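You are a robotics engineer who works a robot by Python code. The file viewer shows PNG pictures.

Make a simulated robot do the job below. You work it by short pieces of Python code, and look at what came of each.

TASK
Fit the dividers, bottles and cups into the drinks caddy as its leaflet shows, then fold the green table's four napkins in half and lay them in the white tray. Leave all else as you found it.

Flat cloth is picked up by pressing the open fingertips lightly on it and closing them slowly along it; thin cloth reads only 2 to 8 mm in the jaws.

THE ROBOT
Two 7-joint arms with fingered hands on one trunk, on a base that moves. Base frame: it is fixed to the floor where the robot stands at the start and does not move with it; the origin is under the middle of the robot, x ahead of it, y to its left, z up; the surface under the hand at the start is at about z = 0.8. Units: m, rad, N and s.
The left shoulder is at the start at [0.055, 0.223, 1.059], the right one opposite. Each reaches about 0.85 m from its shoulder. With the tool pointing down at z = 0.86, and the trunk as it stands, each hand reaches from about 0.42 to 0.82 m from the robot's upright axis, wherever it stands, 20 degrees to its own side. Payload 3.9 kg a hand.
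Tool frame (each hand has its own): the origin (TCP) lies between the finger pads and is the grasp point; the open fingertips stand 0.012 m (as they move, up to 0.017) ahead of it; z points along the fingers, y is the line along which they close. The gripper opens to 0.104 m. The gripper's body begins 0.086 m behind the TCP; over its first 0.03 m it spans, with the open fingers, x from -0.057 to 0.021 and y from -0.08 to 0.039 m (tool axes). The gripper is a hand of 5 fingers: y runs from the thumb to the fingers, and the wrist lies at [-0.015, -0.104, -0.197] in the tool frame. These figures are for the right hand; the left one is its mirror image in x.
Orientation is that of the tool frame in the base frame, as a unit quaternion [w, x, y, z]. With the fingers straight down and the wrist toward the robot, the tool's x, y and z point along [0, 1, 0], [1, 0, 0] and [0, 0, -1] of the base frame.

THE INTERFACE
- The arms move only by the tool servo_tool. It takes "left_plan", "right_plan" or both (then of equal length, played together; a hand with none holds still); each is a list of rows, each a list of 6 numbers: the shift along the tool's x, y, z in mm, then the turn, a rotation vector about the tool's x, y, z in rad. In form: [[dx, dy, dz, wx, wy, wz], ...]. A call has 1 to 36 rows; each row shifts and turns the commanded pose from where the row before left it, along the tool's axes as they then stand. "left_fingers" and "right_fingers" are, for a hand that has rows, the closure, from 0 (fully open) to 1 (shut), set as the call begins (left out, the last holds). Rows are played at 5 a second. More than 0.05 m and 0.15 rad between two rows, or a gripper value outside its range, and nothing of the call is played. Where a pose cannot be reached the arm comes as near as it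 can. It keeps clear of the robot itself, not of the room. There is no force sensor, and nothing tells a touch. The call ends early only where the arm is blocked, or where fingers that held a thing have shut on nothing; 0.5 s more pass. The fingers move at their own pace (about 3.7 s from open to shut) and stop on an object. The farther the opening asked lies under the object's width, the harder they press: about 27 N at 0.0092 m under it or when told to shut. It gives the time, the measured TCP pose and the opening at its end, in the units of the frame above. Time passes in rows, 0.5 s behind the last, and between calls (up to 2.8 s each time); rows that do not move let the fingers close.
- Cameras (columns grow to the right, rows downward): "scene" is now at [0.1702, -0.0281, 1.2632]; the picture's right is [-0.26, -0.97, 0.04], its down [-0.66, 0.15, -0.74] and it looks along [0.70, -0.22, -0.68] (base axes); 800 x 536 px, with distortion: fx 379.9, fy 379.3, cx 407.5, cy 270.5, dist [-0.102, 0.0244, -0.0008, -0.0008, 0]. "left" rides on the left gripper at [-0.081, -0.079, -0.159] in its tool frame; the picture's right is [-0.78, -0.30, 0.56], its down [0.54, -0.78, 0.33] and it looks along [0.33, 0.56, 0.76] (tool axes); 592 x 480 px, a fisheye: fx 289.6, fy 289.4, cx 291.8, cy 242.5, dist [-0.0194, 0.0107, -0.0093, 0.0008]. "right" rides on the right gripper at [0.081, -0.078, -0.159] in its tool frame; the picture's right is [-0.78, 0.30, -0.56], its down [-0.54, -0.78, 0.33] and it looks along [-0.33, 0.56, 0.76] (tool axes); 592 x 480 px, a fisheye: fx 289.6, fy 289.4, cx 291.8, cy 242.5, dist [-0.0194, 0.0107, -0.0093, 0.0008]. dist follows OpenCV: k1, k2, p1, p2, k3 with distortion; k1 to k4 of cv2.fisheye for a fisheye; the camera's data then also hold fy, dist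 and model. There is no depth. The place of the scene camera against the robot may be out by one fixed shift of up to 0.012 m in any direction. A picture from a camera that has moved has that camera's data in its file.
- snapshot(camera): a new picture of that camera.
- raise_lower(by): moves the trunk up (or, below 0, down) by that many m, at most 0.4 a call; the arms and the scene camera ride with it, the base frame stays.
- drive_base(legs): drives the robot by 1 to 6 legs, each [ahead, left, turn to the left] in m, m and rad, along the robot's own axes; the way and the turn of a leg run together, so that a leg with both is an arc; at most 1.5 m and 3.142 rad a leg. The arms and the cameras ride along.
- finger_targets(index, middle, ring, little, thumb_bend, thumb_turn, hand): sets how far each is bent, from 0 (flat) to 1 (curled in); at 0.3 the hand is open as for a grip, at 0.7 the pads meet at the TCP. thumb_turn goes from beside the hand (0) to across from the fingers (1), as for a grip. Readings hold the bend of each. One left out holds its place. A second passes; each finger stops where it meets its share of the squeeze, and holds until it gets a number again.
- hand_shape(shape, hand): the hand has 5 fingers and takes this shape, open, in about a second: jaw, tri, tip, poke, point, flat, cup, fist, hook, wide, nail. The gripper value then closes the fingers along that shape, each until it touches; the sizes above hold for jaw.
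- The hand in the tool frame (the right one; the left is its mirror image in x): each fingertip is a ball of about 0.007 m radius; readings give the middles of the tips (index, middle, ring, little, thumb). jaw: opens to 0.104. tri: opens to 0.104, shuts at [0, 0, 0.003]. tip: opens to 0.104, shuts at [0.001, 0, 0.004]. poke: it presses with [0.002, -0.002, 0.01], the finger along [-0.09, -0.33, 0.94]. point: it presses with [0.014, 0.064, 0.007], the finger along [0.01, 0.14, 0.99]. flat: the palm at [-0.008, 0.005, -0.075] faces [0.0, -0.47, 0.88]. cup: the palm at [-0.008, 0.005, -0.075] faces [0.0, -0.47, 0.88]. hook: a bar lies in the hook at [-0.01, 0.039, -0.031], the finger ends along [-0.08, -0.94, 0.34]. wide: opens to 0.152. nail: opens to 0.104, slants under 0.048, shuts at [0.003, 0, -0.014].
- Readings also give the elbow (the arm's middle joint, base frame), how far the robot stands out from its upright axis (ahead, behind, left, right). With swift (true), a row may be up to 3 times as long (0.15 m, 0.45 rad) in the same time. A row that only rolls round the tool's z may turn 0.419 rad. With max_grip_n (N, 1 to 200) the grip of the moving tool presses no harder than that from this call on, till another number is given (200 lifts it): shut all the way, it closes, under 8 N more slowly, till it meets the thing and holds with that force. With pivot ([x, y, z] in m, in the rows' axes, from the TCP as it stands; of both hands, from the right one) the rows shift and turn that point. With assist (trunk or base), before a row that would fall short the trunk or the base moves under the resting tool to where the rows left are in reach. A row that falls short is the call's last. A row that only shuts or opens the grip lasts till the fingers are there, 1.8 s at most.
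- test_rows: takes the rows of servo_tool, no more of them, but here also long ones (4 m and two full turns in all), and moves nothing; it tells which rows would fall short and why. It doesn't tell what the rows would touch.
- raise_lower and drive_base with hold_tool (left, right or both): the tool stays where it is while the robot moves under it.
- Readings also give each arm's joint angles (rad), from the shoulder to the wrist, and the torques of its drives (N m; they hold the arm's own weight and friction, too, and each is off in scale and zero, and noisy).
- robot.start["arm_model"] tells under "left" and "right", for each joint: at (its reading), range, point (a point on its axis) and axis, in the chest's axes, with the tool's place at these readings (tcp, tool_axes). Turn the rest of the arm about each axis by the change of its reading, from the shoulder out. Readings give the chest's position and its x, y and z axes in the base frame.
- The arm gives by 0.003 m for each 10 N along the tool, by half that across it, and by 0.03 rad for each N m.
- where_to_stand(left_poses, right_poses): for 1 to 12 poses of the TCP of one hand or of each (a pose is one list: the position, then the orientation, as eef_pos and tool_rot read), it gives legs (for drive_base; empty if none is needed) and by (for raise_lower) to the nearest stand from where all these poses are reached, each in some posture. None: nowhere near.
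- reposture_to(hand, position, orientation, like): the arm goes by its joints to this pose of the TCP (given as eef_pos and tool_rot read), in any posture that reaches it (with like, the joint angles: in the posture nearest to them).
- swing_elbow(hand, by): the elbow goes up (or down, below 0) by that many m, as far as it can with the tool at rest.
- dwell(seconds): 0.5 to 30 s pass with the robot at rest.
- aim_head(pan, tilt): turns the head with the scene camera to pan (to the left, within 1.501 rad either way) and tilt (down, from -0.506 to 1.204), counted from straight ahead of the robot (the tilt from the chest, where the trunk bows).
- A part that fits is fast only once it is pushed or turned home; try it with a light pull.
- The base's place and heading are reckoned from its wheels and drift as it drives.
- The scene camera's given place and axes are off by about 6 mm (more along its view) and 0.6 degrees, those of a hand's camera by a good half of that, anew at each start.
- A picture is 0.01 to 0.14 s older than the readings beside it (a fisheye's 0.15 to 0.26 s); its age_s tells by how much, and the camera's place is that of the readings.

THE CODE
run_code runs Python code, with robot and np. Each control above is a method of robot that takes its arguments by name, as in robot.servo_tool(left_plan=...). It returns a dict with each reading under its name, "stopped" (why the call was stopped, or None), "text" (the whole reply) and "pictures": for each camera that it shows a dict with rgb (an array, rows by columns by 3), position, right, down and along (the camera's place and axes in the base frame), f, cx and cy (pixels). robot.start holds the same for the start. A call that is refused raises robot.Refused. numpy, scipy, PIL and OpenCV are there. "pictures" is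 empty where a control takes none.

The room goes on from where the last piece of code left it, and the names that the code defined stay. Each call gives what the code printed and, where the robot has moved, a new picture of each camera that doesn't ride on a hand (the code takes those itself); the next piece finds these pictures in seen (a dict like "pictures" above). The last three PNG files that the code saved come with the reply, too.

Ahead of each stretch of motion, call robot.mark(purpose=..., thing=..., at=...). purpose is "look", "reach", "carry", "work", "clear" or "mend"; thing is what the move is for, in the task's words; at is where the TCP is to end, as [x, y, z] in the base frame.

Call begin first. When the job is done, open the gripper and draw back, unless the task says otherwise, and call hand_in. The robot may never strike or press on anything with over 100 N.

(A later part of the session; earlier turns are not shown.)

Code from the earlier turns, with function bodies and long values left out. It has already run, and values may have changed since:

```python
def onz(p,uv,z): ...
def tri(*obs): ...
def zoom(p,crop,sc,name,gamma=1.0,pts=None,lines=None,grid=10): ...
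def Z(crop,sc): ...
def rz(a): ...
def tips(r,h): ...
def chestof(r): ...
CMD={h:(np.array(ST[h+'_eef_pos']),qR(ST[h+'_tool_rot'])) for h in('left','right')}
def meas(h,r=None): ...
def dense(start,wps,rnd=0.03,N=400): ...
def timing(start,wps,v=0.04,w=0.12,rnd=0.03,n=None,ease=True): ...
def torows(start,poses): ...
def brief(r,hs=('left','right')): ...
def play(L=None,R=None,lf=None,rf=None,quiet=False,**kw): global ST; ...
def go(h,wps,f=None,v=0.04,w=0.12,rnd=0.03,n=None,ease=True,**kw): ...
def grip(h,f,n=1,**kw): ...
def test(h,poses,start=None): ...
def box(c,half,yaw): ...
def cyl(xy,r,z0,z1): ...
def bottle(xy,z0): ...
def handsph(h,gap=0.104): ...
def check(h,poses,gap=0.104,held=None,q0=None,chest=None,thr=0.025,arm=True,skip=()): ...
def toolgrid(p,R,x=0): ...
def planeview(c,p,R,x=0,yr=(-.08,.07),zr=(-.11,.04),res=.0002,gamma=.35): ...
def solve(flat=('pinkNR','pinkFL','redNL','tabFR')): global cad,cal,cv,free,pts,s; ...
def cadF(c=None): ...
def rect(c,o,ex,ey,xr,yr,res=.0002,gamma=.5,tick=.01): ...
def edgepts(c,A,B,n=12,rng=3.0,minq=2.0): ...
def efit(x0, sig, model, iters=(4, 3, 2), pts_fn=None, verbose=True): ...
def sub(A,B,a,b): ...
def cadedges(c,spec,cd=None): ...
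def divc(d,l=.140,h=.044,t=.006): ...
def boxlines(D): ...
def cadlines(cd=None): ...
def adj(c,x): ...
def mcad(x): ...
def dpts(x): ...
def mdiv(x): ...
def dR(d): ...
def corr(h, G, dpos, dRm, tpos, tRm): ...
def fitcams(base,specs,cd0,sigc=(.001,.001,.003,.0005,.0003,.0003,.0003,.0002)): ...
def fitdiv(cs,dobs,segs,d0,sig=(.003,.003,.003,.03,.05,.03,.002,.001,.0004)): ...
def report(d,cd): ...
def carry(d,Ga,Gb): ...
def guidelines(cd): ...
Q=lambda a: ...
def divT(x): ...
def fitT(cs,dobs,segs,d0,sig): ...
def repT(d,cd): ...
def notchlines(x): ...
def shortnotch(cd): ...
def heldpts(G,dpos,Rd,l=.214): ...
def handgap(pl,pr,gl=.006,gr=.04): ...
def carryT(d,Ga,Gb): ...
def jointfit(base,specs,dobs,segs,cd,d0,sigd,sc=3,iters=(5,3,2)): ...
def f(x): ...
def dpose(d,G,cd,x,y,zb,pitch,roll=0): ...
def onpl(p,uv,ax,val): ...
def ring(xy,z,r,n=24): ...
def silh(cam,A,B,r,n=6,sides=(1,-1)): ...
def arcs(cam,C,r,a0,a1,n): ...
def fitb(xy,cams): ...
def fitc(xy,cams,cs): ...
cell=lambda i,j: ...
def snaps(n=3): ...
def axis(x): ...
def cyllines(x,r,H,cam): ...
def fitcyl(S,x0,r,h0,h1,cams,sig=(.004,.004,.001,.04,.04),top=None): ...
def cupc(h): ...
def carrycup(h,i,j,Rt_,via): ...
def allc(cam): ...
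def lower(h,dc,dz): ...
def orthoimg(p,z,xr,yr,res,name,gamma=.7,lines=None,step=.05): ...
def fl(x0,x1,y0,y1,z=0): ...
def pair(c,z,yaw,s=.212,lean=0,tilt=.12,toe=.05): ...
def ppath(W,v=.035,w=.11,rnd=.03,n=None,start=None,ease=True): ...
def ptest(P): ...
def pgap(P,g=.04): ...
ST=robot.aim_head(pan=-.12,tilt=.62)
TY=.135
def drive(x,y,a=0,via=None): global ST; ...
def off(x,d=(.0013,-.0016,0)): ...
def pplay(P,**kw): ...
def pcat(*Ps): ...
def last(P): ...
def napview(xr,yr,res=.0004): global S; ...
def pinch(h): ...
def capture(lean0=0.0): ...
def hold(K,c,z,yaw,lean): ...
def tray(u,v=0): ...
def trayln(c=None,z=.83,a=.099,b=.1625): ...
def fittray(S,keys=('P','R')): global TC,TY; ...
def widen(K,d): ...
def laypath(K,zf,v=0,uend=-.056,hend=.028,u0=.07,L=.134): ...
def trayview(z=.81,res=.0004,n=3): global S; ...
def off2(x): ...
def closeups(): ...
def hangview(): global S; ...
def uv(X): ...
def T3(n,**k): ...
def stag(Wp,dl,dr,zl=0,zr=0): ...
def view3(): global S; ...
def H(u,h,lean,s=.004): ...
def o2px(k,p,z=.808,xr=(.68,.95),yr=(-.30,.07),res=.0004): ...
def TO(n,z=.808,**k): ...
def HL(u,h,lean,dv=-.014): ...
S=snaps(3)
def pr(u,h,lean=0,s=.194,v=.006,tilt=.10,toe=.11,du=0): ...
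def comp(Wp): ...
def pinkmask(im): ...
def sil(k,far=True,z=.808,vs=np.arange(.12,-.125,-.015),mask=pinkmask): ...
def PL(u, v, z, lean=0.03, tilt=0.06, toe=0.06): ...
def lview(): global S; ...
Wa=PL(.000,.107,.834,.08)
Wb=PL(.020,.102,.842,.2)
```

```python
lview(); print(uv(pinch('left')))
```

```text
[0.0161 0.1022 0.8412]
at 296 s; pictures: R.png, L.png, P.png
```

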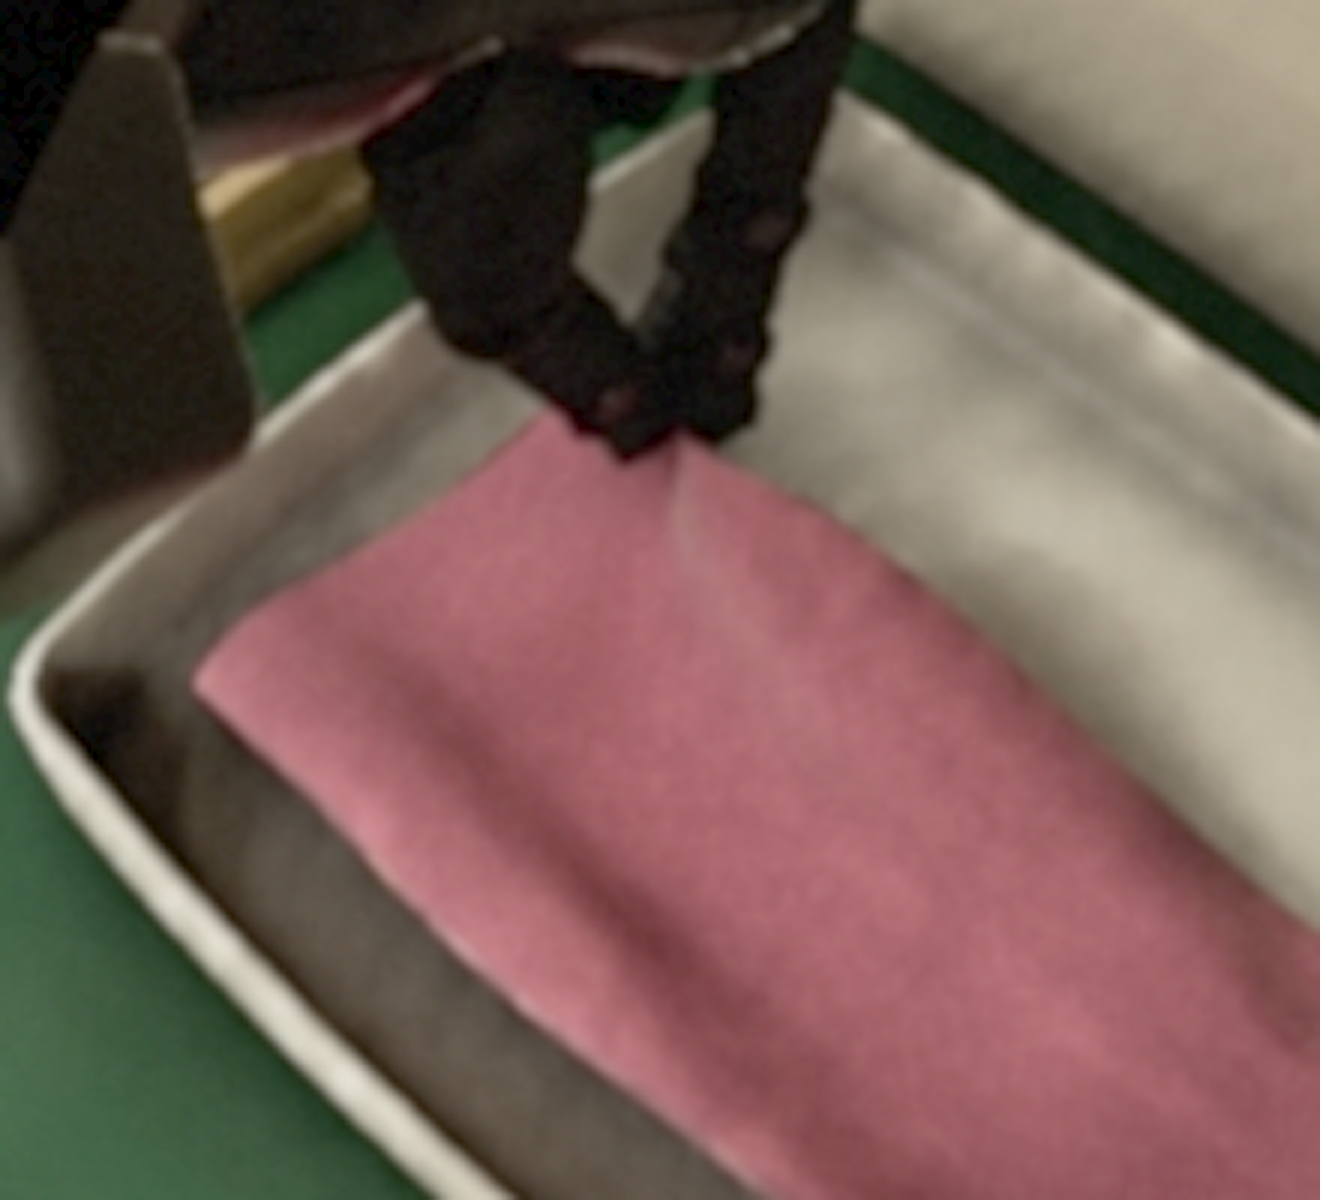

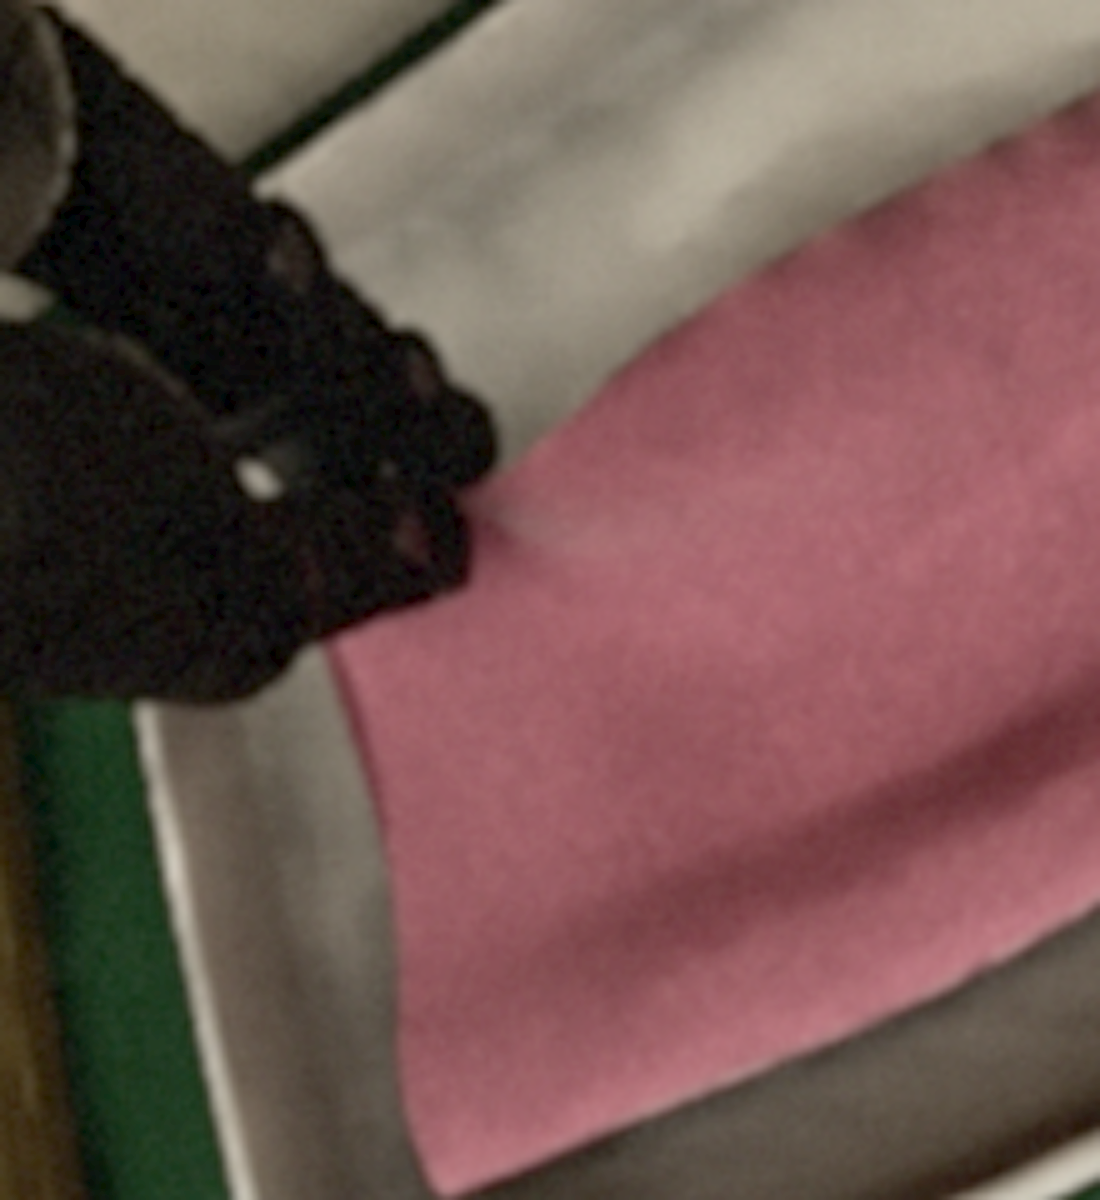

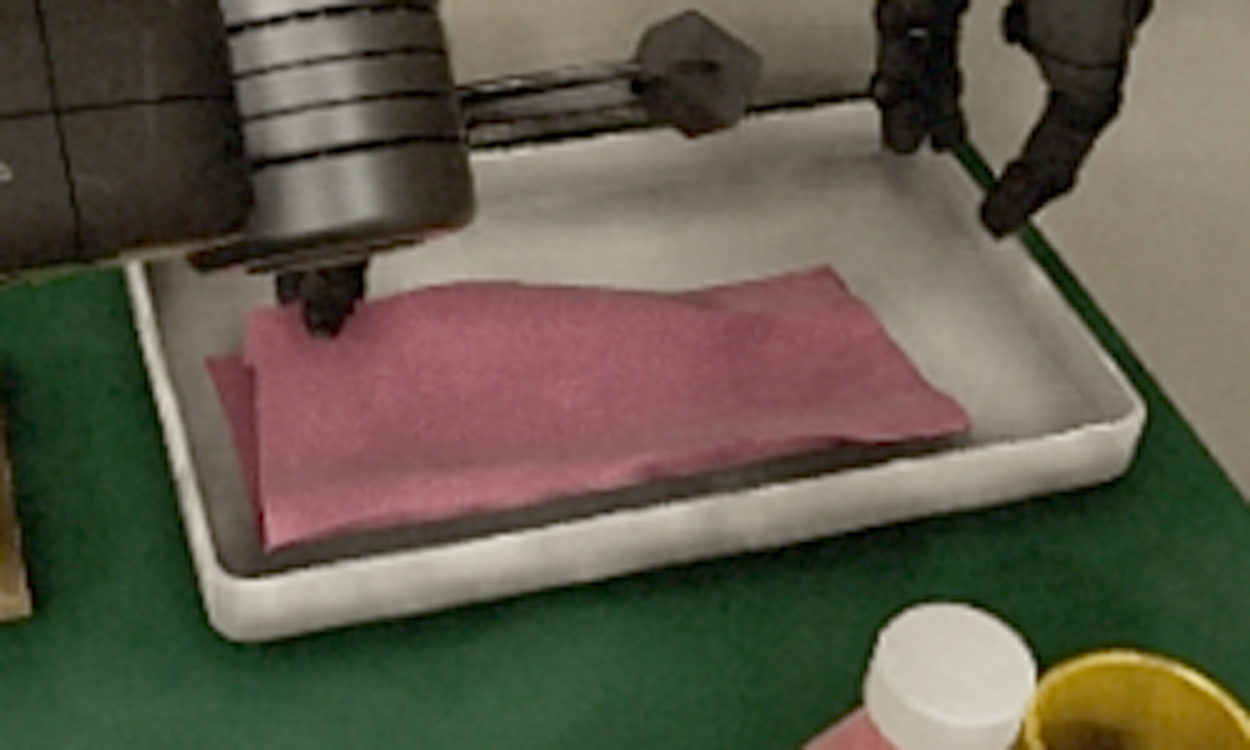

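```python
zP5=Z((330,180),5); zR6=Z((0,80),6); zL5=Z((220,200),5)
print('lower L',uv(onz(S['P'],[zP5(205,357)],.805)[0]),'far R',uv(onz(S['P'],[zP5(828,265)],.806)[0]))
X,e=tri((S['P'],zP5(268,552)),(S['R'],zR6(193,685)),(S['L'],zL5(443,1195))); print('fold L',uv(X),e)
zoom(S['P'],(362,228,412,278),18,'P.png',.5,grid=0,pts=[np.r_[tray(u,.125),z] for u,z in((.016,.838),(.016,.815),(.03,.82),(0,.82))])
```

```text
lower L [0.0368 0.1415 0.805 ] far R [ 0.0327 -0.1016  0.806 ]
fold L [-0.0689  0.14    0.813 ] [array([-0.5, -0.4]), array([ 0.1, -0. ]), array([1.3, 0.7])]
at 296 s; pictures: P.png
```

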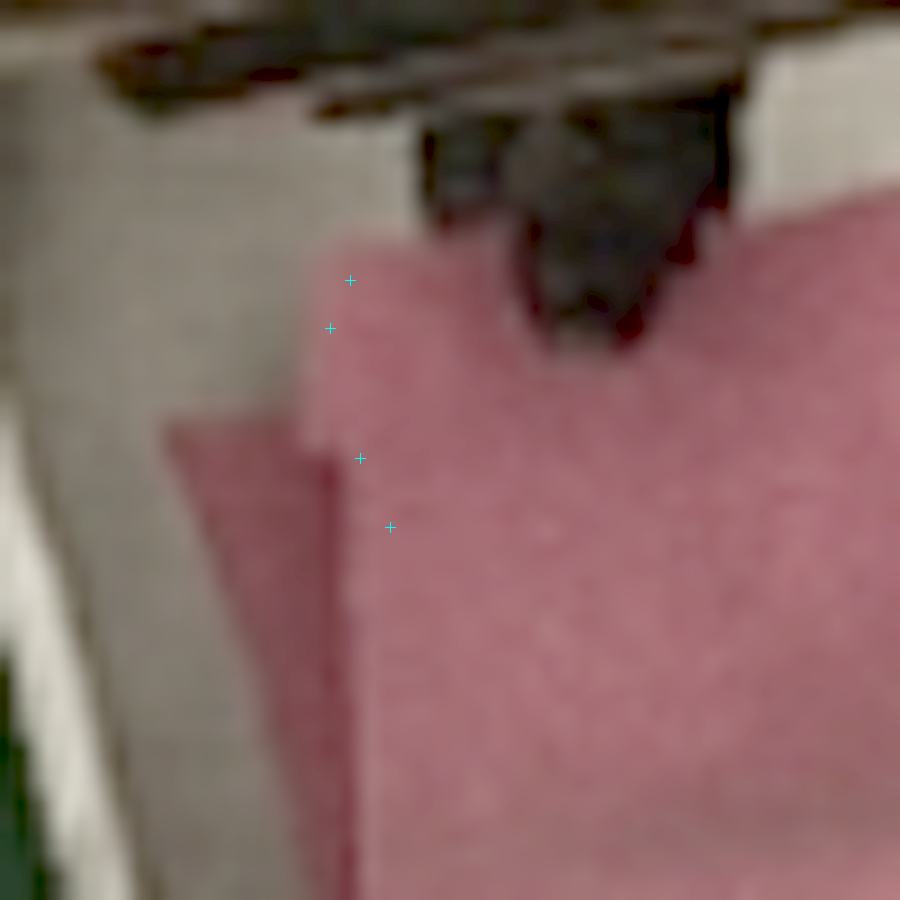

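```python
Wa=PL(.046,.106,.838,.25)
robot.mark(purpose='mend',thing='pink napkin',at=[float(x) for x in Wa[0]])
play(L=timing(CMD['left'],[Wa],.008,.04,.006),lf=1.0,max_grip_n=7)
```

```text
left pos [ 0.8446 -0.0011  0.8412] err mm [-3.2  3.4  0.3] rot err [ 0.006  0.005 -0.001] gap 0.0 elbow [0.53, 0.259, 1.077] 
   q [1.806, 0.051, -1.874, 1.159, 0.841, -1.056, 1.518] tq [19.73, 1.15, 4.05, -1.26, -0.97, 0.09, -0.16]
at 297 s; pictures: scene
```

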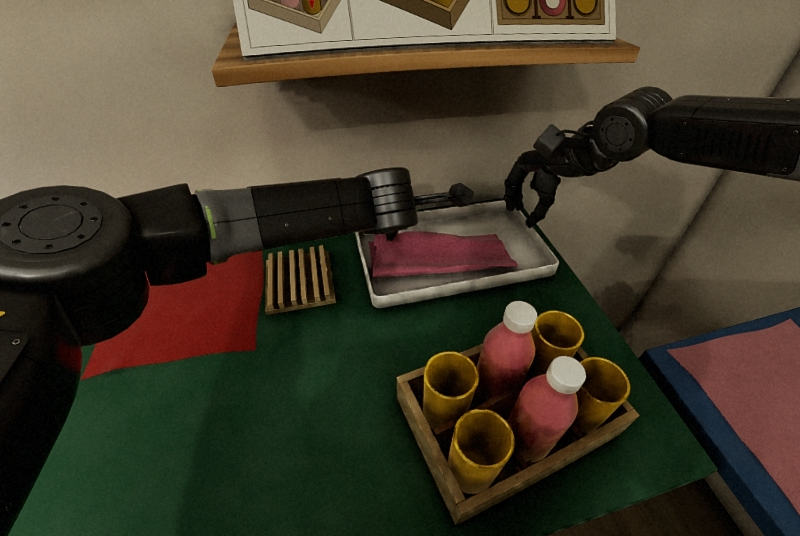

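```python
lview(); print(uv(pinch('left')))
zoom(S['P'],(362,222,412,272),18,'L.png',.5,grid=0,pts=[np.r_[tray(u,.135),z] for u,z in((.042,.835),(.042,.812),(.0368,.805))])
```

```text
[0.0416 0.1061 0.8363]
at 297 s; pictures: R.png, P.png, L.png
```

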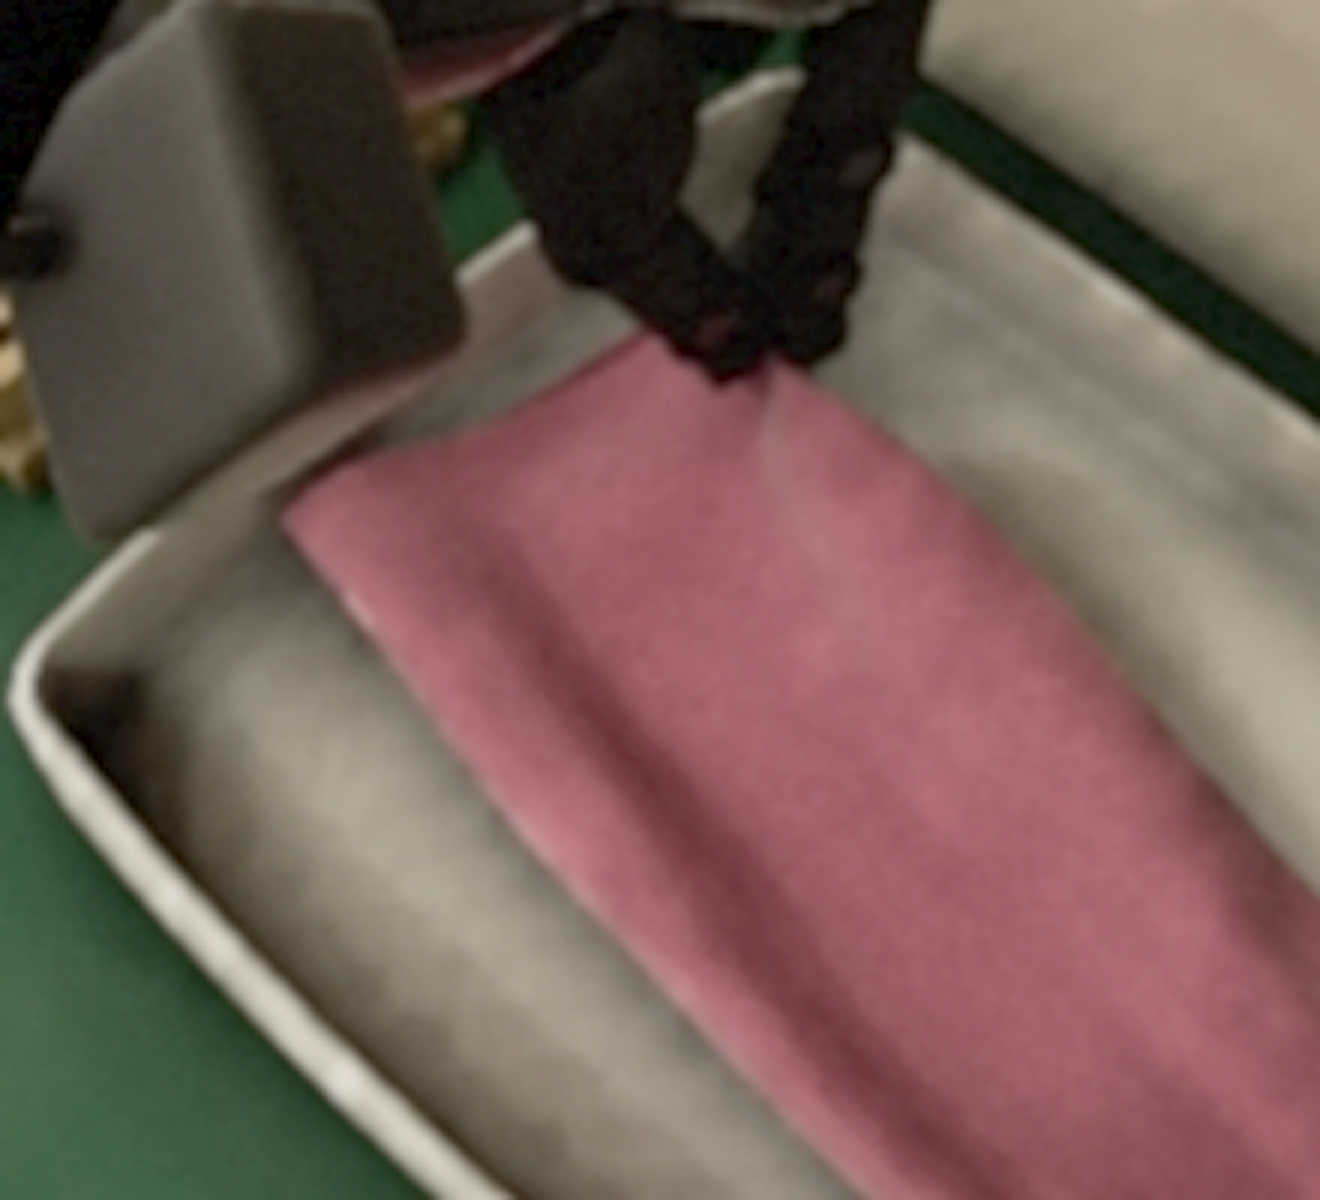

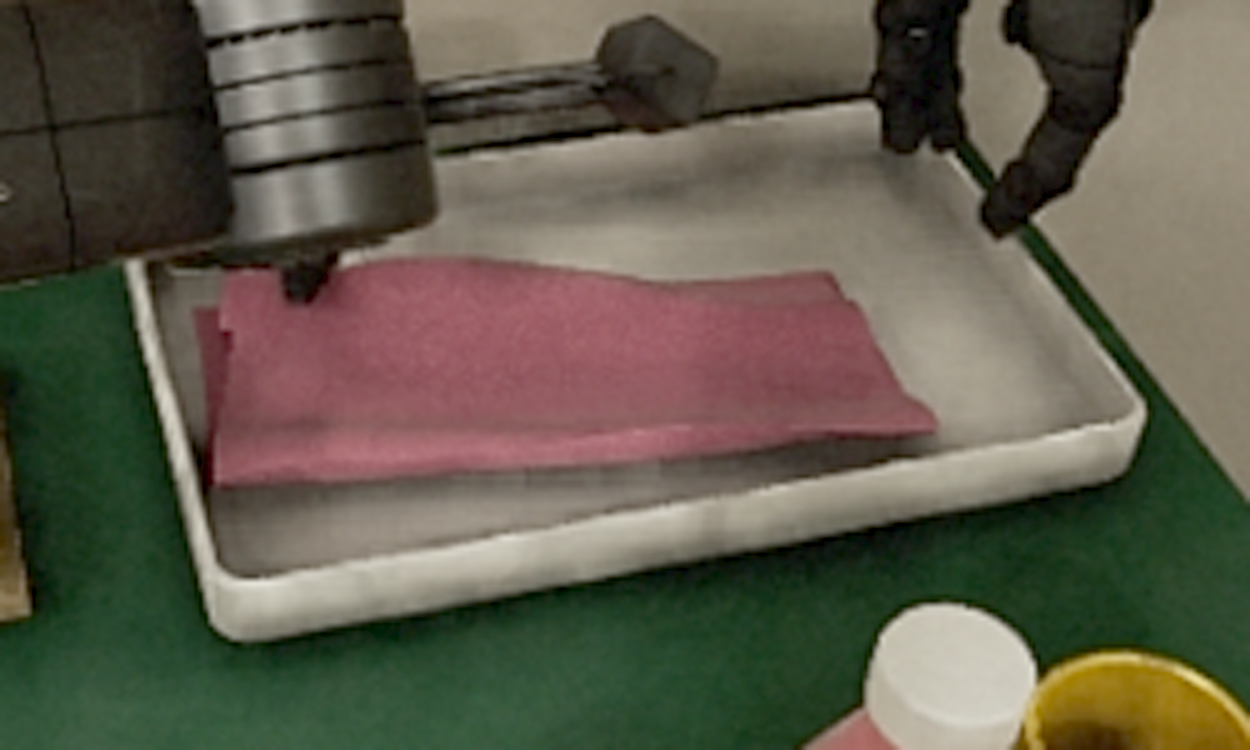

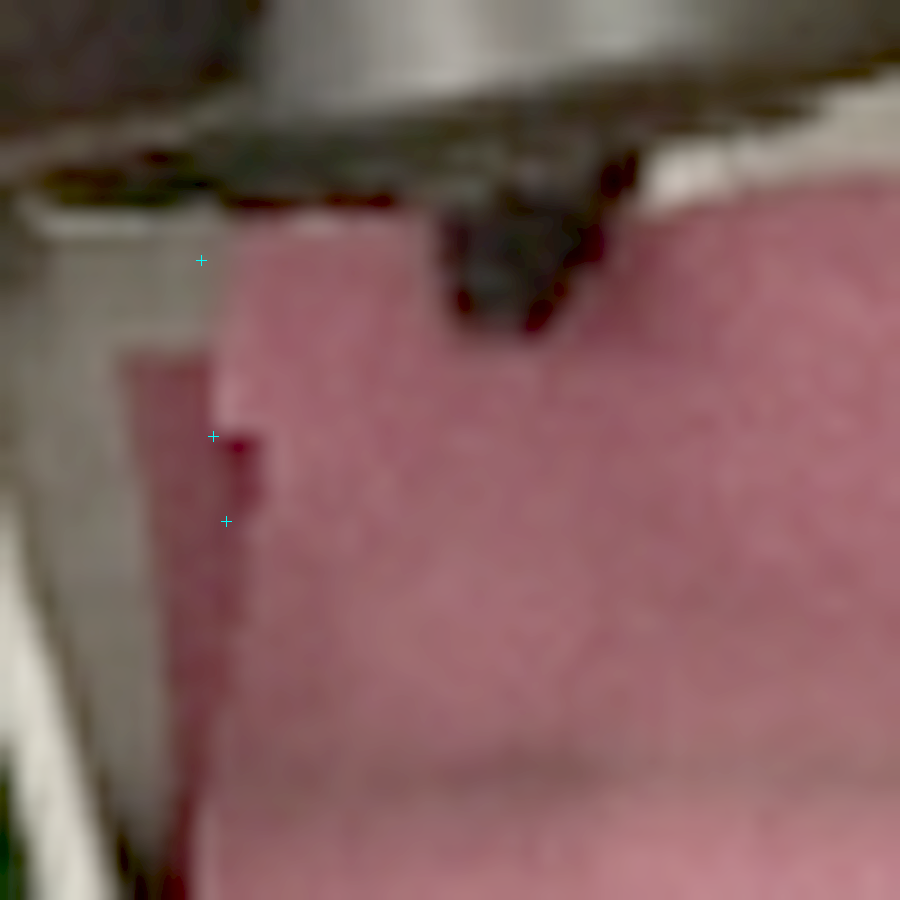

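```python
Ws=[PL(.049,.106,.829,.36),PL(.040,.105,.8255,.42),PL(.027,.103,.819,.42)]
ps=timing(CMD['left'],Ws,.007,.04,.004)
check('left',ps,gap=0,thr=.008)
robot.mark(purpose='mend',thing='pink napkin',at=[float(x) for x in Ws[-1][0]])
play(L=ps,lf=1.0,max_grip_n=7)
```

```text
left 9 rows; close: {('table', 'thumb'): (0.0061, 8)} ik err 0.0000 q [ 1.76  0.04 -1.95  1.29  0.55 -1.13  1.79] elbow [0.5324 0.2561 1.0614]
left pos [ 0.8262 -0.0071  0.8224] err mm [-2.6  3.3  0.7] rot err [ 0.006  0.003 -0.001] gap 0.0 elbow [0.531, 0.261, 1.066] 
   q [1.775, 0.056, -1.96, 1.323, 0.557, -1.143, 1.792] tq [19.9, -0.34, 4.0, -1.18, -1.03, -0.33, -0.14]
at 299 s; pictures: scene
```

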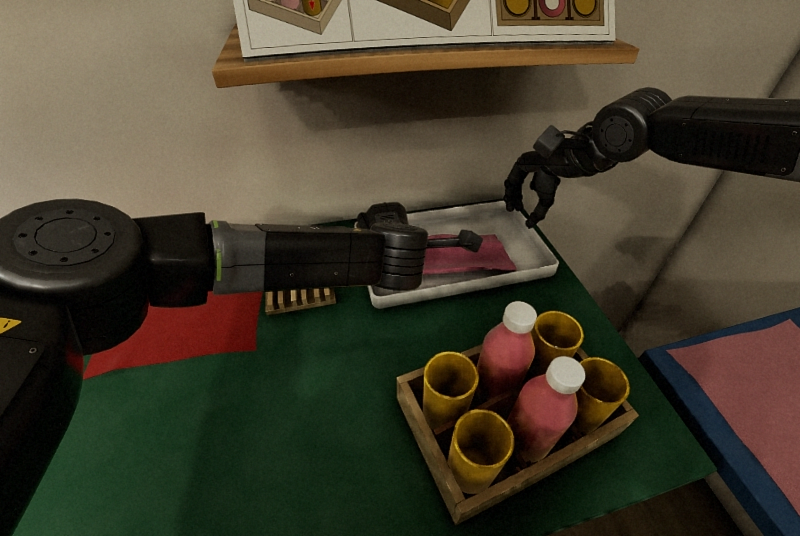

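```python
lview(); print(uv(pinch('left')))
```

```text
[0.0234 0.1029 0.8171]
at 299 s; pictures: R.png, L.png, P.png
```

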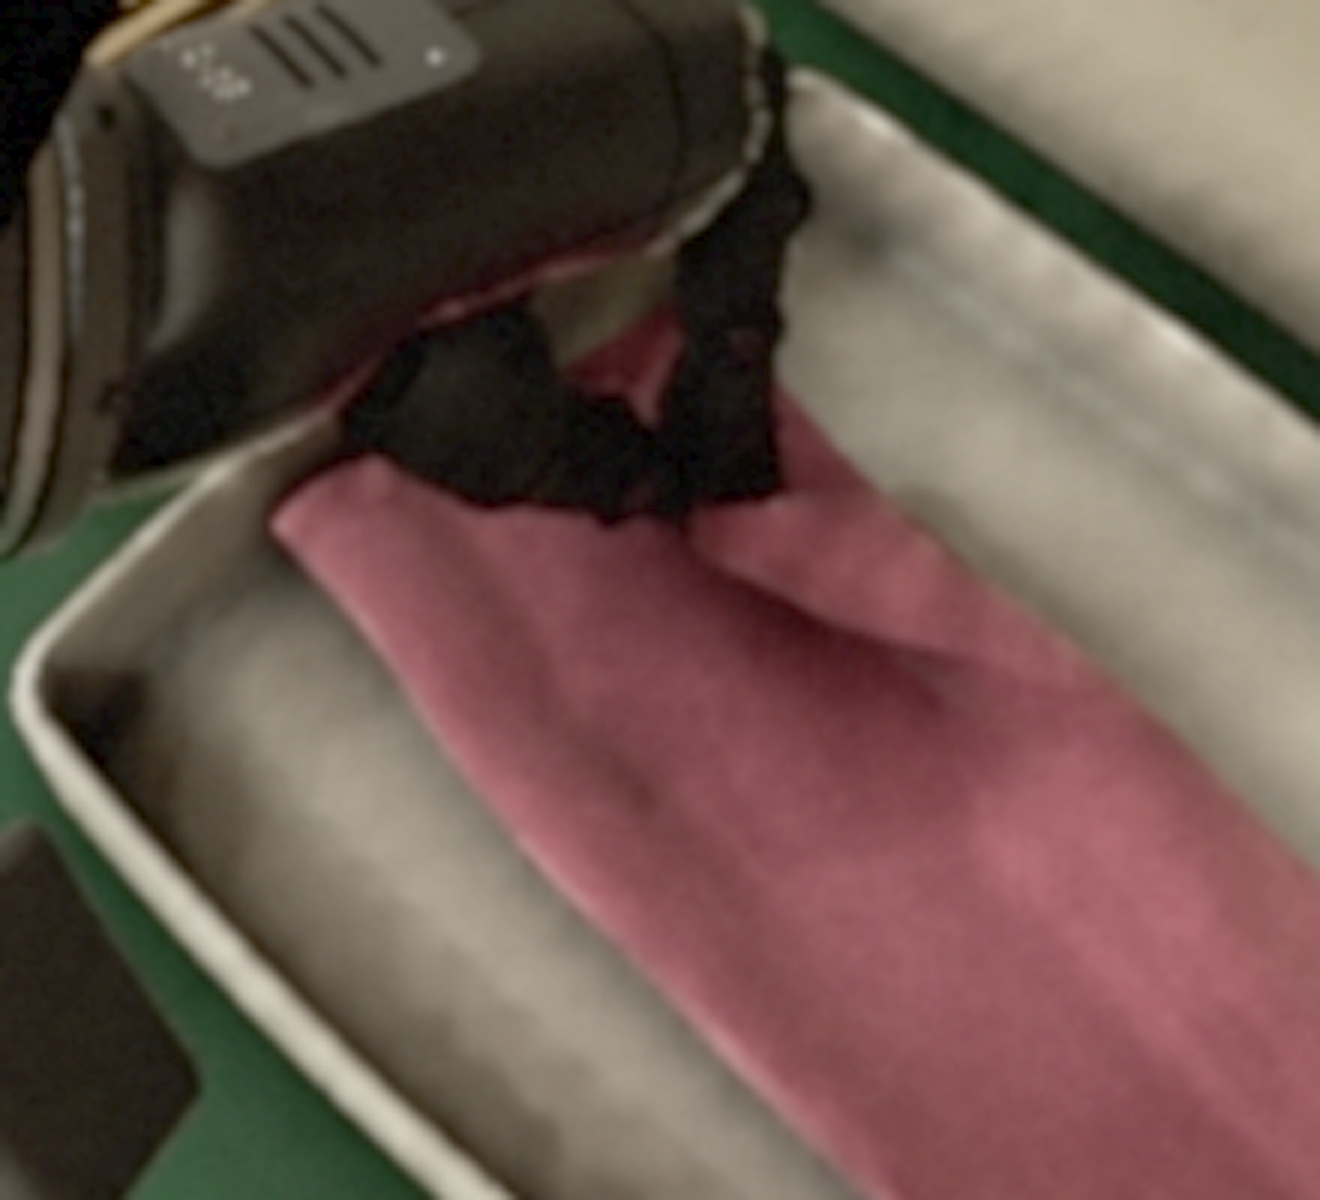

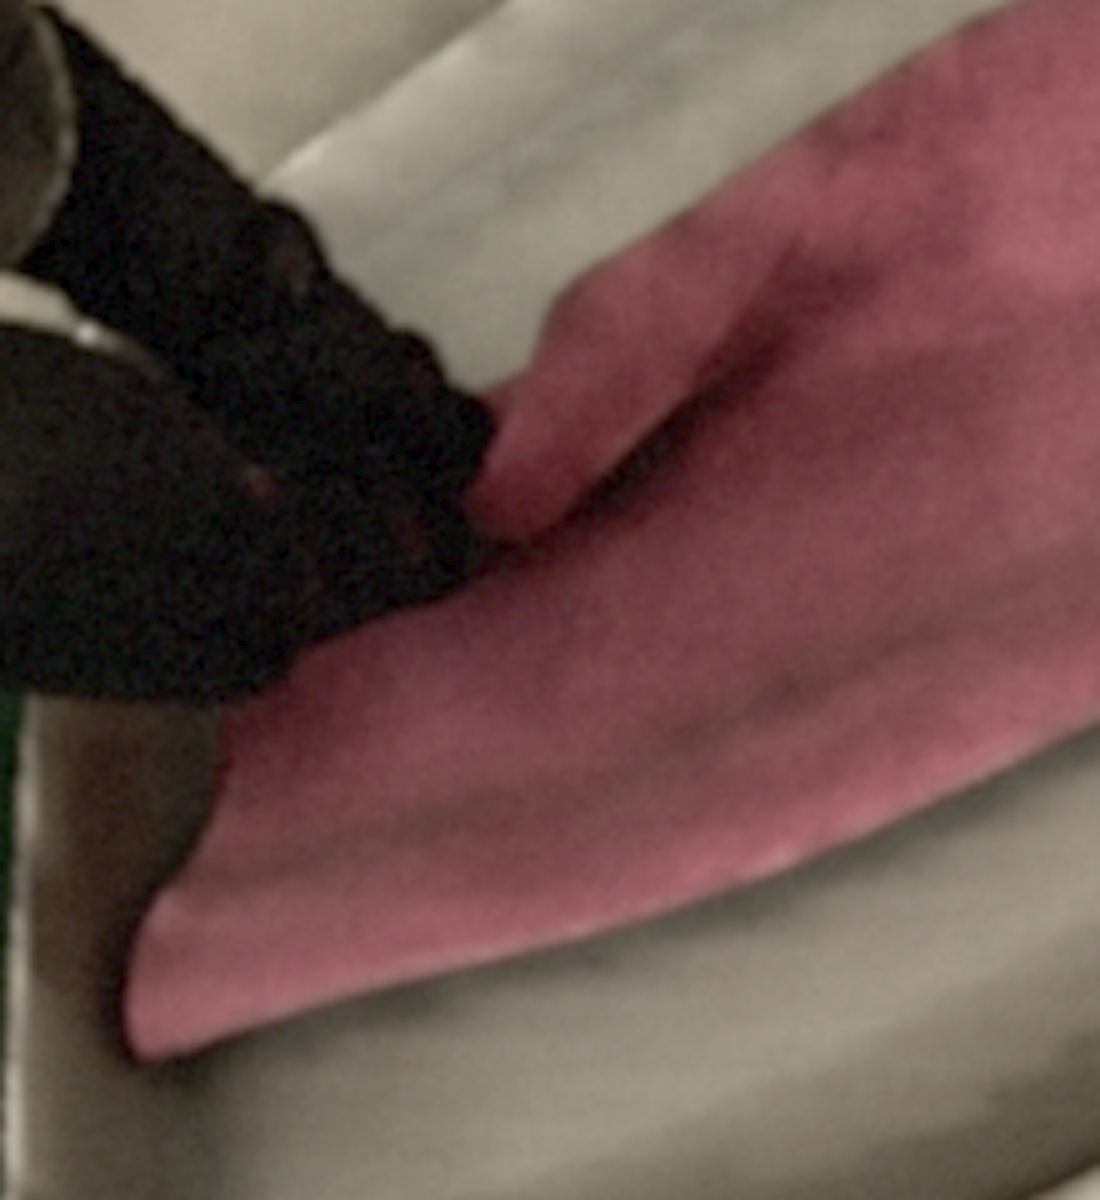

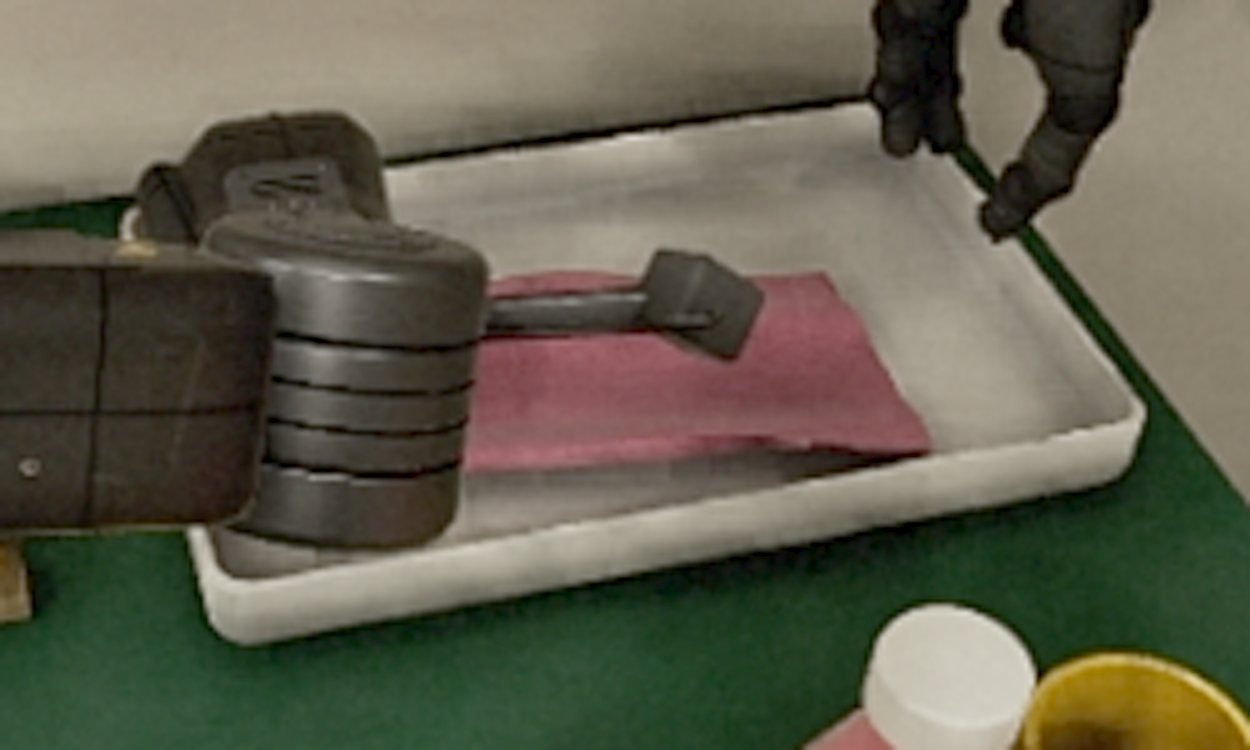

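```python
Ws=[PL(.024,.103,.826,.42),PL(.016,.103,.86,.3),PL(.0,.105,.905,.1)]
ps=[CMD['left']]*2+timing(CMD['left'],Ws[:1],n=3,ease=False)+timing(Ws[0],Ws[1:],.018,.07,.01)
print(min(handgap(a,CMD['right'],.03,.03)[0] for a in ps))
robot.mark(purpose='clear',thing='pink napkin',at=[float(x) for x in Ws[-1][0]])
play(L=ps,lf=.80)
```

```text
0.0294
left pos [ 0.7999 -0.0096  0.9088] err mm [-3.1  2.5  0.8] rot err [ 0.004 -0.002  0.002] gap 0.0209 elbow [0.524, 0.269, 1.123] 
   q [1.937, 0.084, -1.773, 1.258, 1.096, -1.21, 1.405] tq [19.69, 1.43, 4.7, -0.87, -0.92, 0.04, -0.16]
at 303 s; pictures: scene
```

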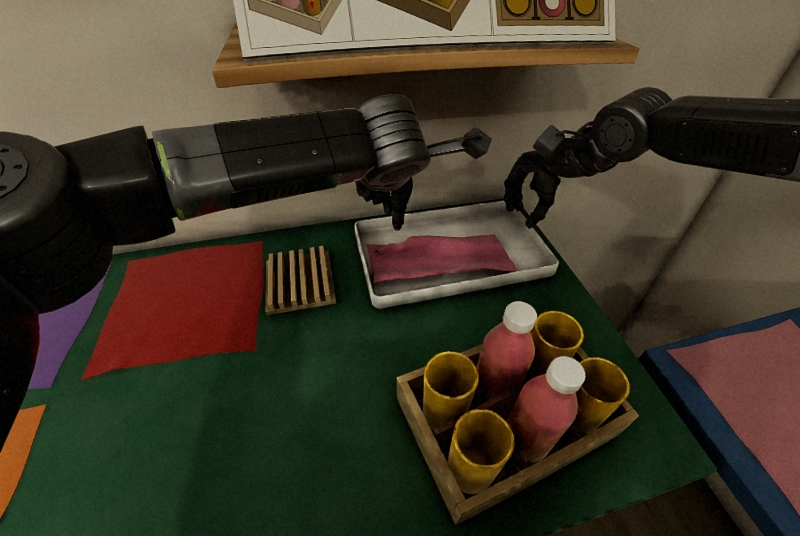

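```python
trayview(.808); zoom(S['P'],(330,180,580,330),5,'P.png',.6,grid=0)
```

```text
at 303 s; pictures: o2.png, o1.png, P.png
```

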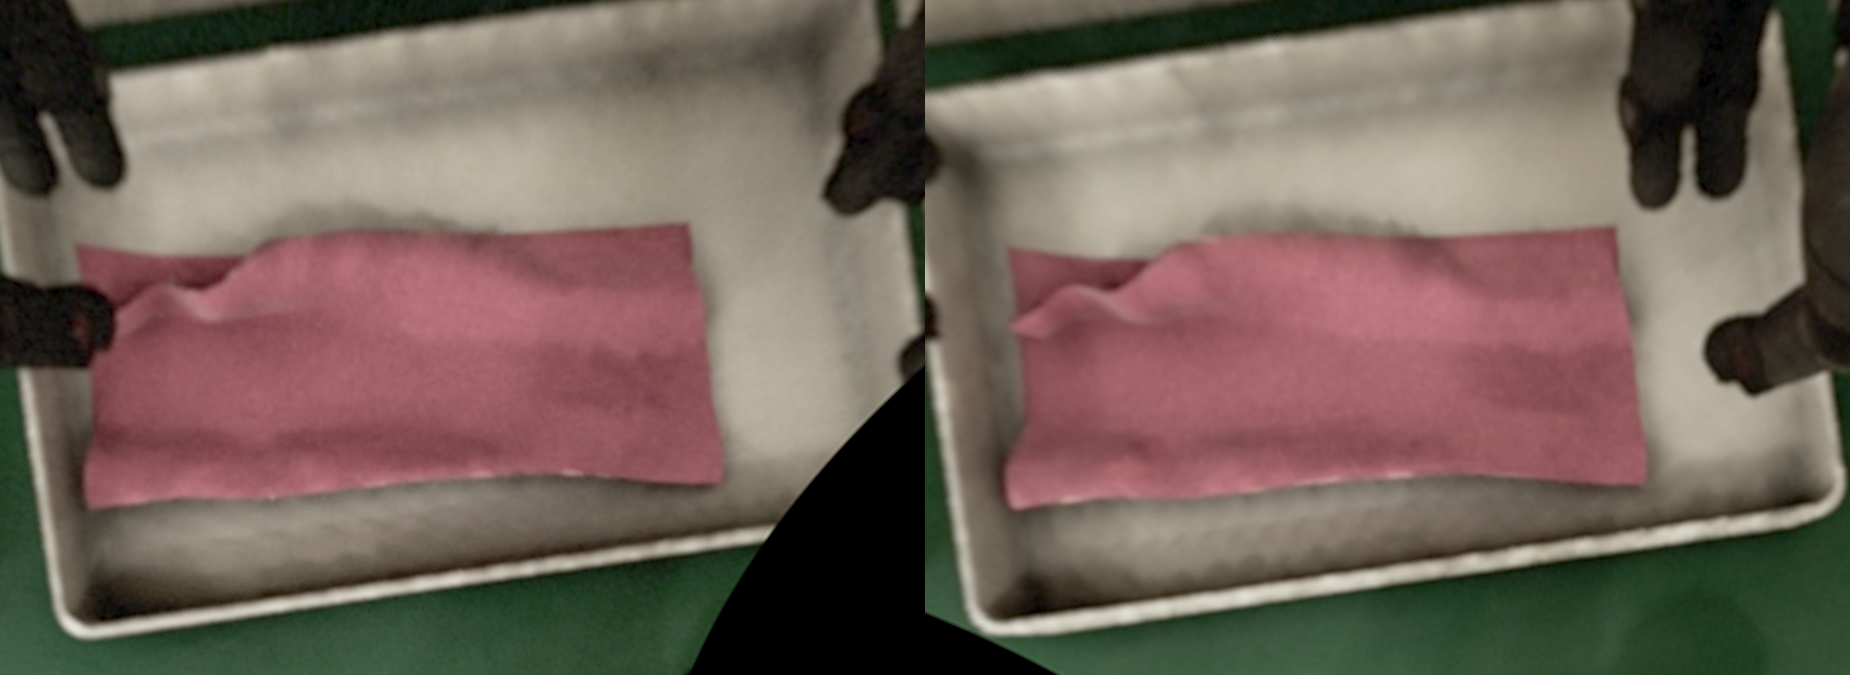

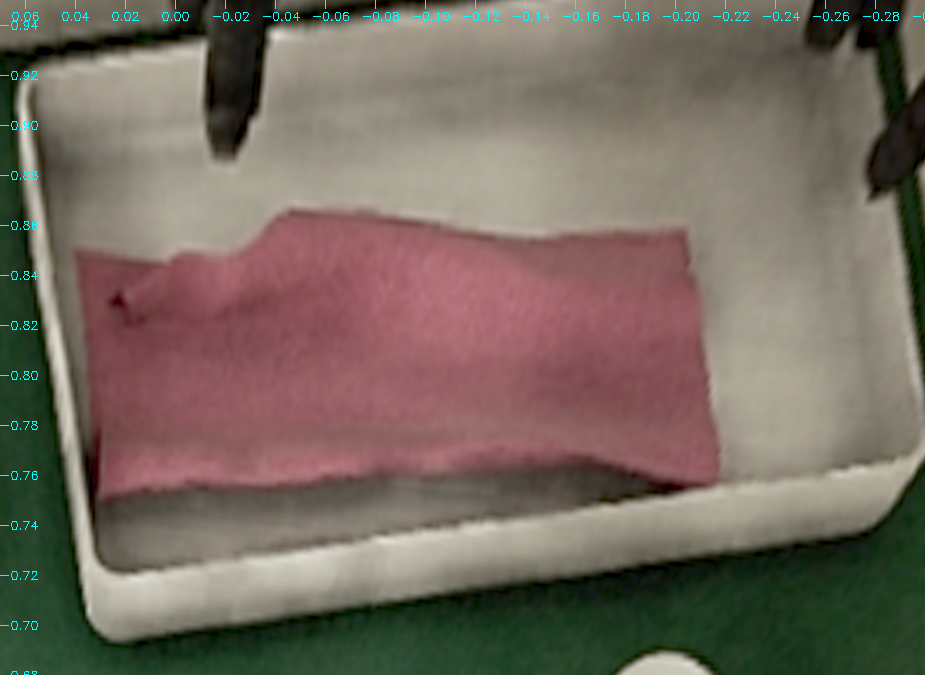

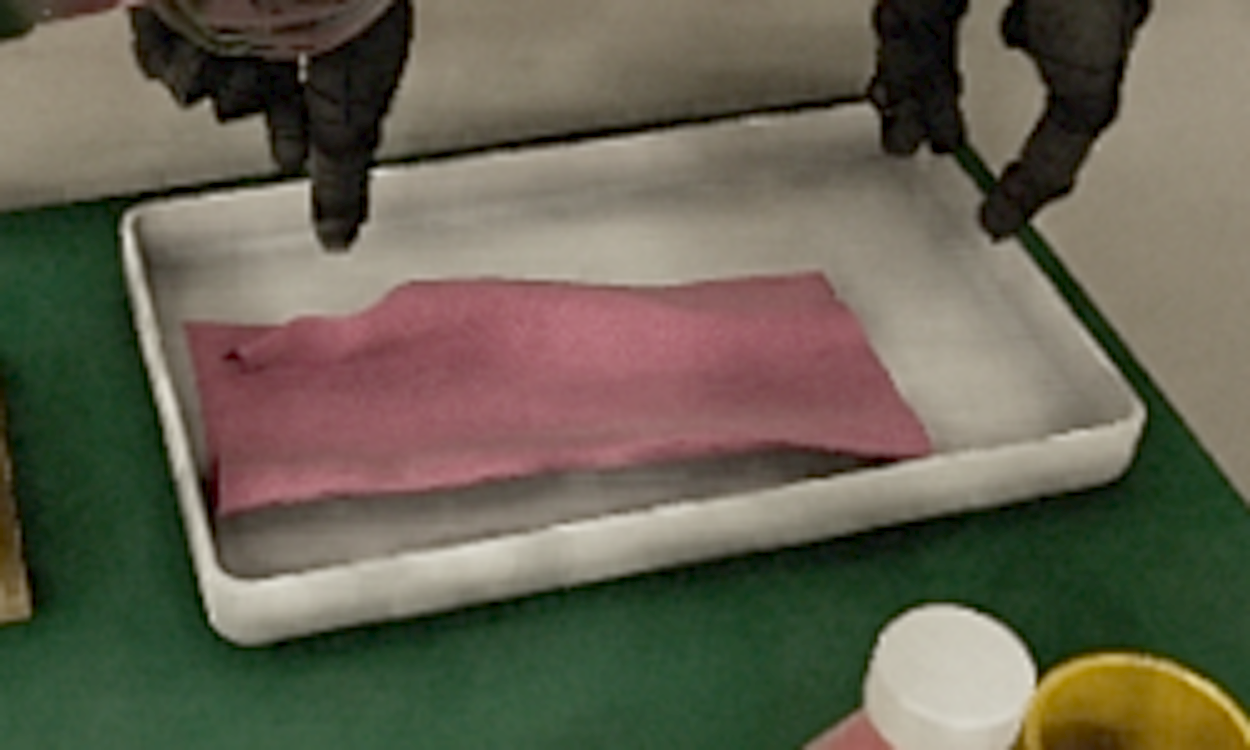

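```python
Wl=[PL(-.040,.072,.85,.03),PL(-.045,.070,.8158,.03)]
pa=timing(CMD['left'],Wl,.02,.06,.012)
Wr=[(CMD['right'][0]+np.r_[rz(TY)[:2,:2]@[-.03,-.025],.02],CMD['right'][1])]
pb=timing(CMD['right'],Wr,n=len(pa)); P={'left':pa,'right':pb}
print(pgap(P,.035)); t=ptest(P); print(t[:30]); assert t.startswith('every')
check('left',pa,gap=.035,thr=.012); check('right',pb,gap=.03,thr=.03)
robot.mark(purpose='mend',thing='pink napkin',at=[float(x) for x in Wl[-1][0]])
pplay(P,lf=.665,max_grip_n=200)
print([uv(x).round(4) for x in tips(ST,'left')[[0,1,4]]])
```

```text
0.0272
every row is in reach
left fin
left 8 rows; close: {('table', 'fing'): (0.0049, 7), ('table', 'thumb'): (0.0051, 7), ('tray', 'thumb'): (0.0108, 7)} ik err 0.0000 q [ 1.8  -0.02 -1.83  1.23  1.03 -1.18  1.54] elbow [0.5308 0.234  1.0759]
right 8 rows; close: {('shelf', 'wrist'): (0.0247, 0), ('shelf2', 'wrist'): (0.0269, 0)} ik err 0.0000 q [-0.79  2.28  0.79  1.52  1.91 -0.67  0.28] elbow [ 0.4019 -0.4275  1.177 ]
left pos [ 0.761  -0.0502  0.819 ] err mm [-2.8  3.2  0.2] rot err [0.009 0.005 0.003] gap 0.0335 elbow [0.53, 0.239, 1.078] 
   q [1.803, -0.009, -1.827, 1.26, 1.033, -1.199, 1.545] tq [18.73, 0.88, 4.12, -0.66, -0.91, 0.03, -0.11]
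right pos [ 0.7697 -0.2485  0.9233] err mm [-0.7  4.4  3.7] rot err [-0.007 -0.006  0.004] gap 0.0315 elbow [0.399, -0.425, 1.183] 
   q [-0.766, 2.283, 0.777, 1.539, 1.894, -0.663, 0.305] tq [14.6, 5.6, 6.97, -2.97, -0.13, 0.77, 0.05]
[array([-0.0212,  0.059 ,  0.8157]), array([-0.02  ,  0.076 ,  0.8157]), array([-0.0705,  0.0705,  0.8153])]
at 305 s; pictures: scene
```

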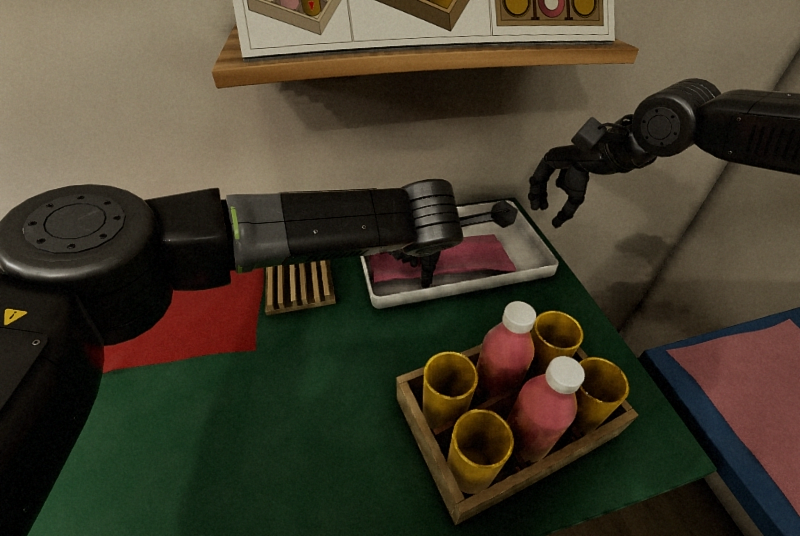

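```python
lview()
```

```text
at 305 s; pictures: R.png, L.png, P.png
```

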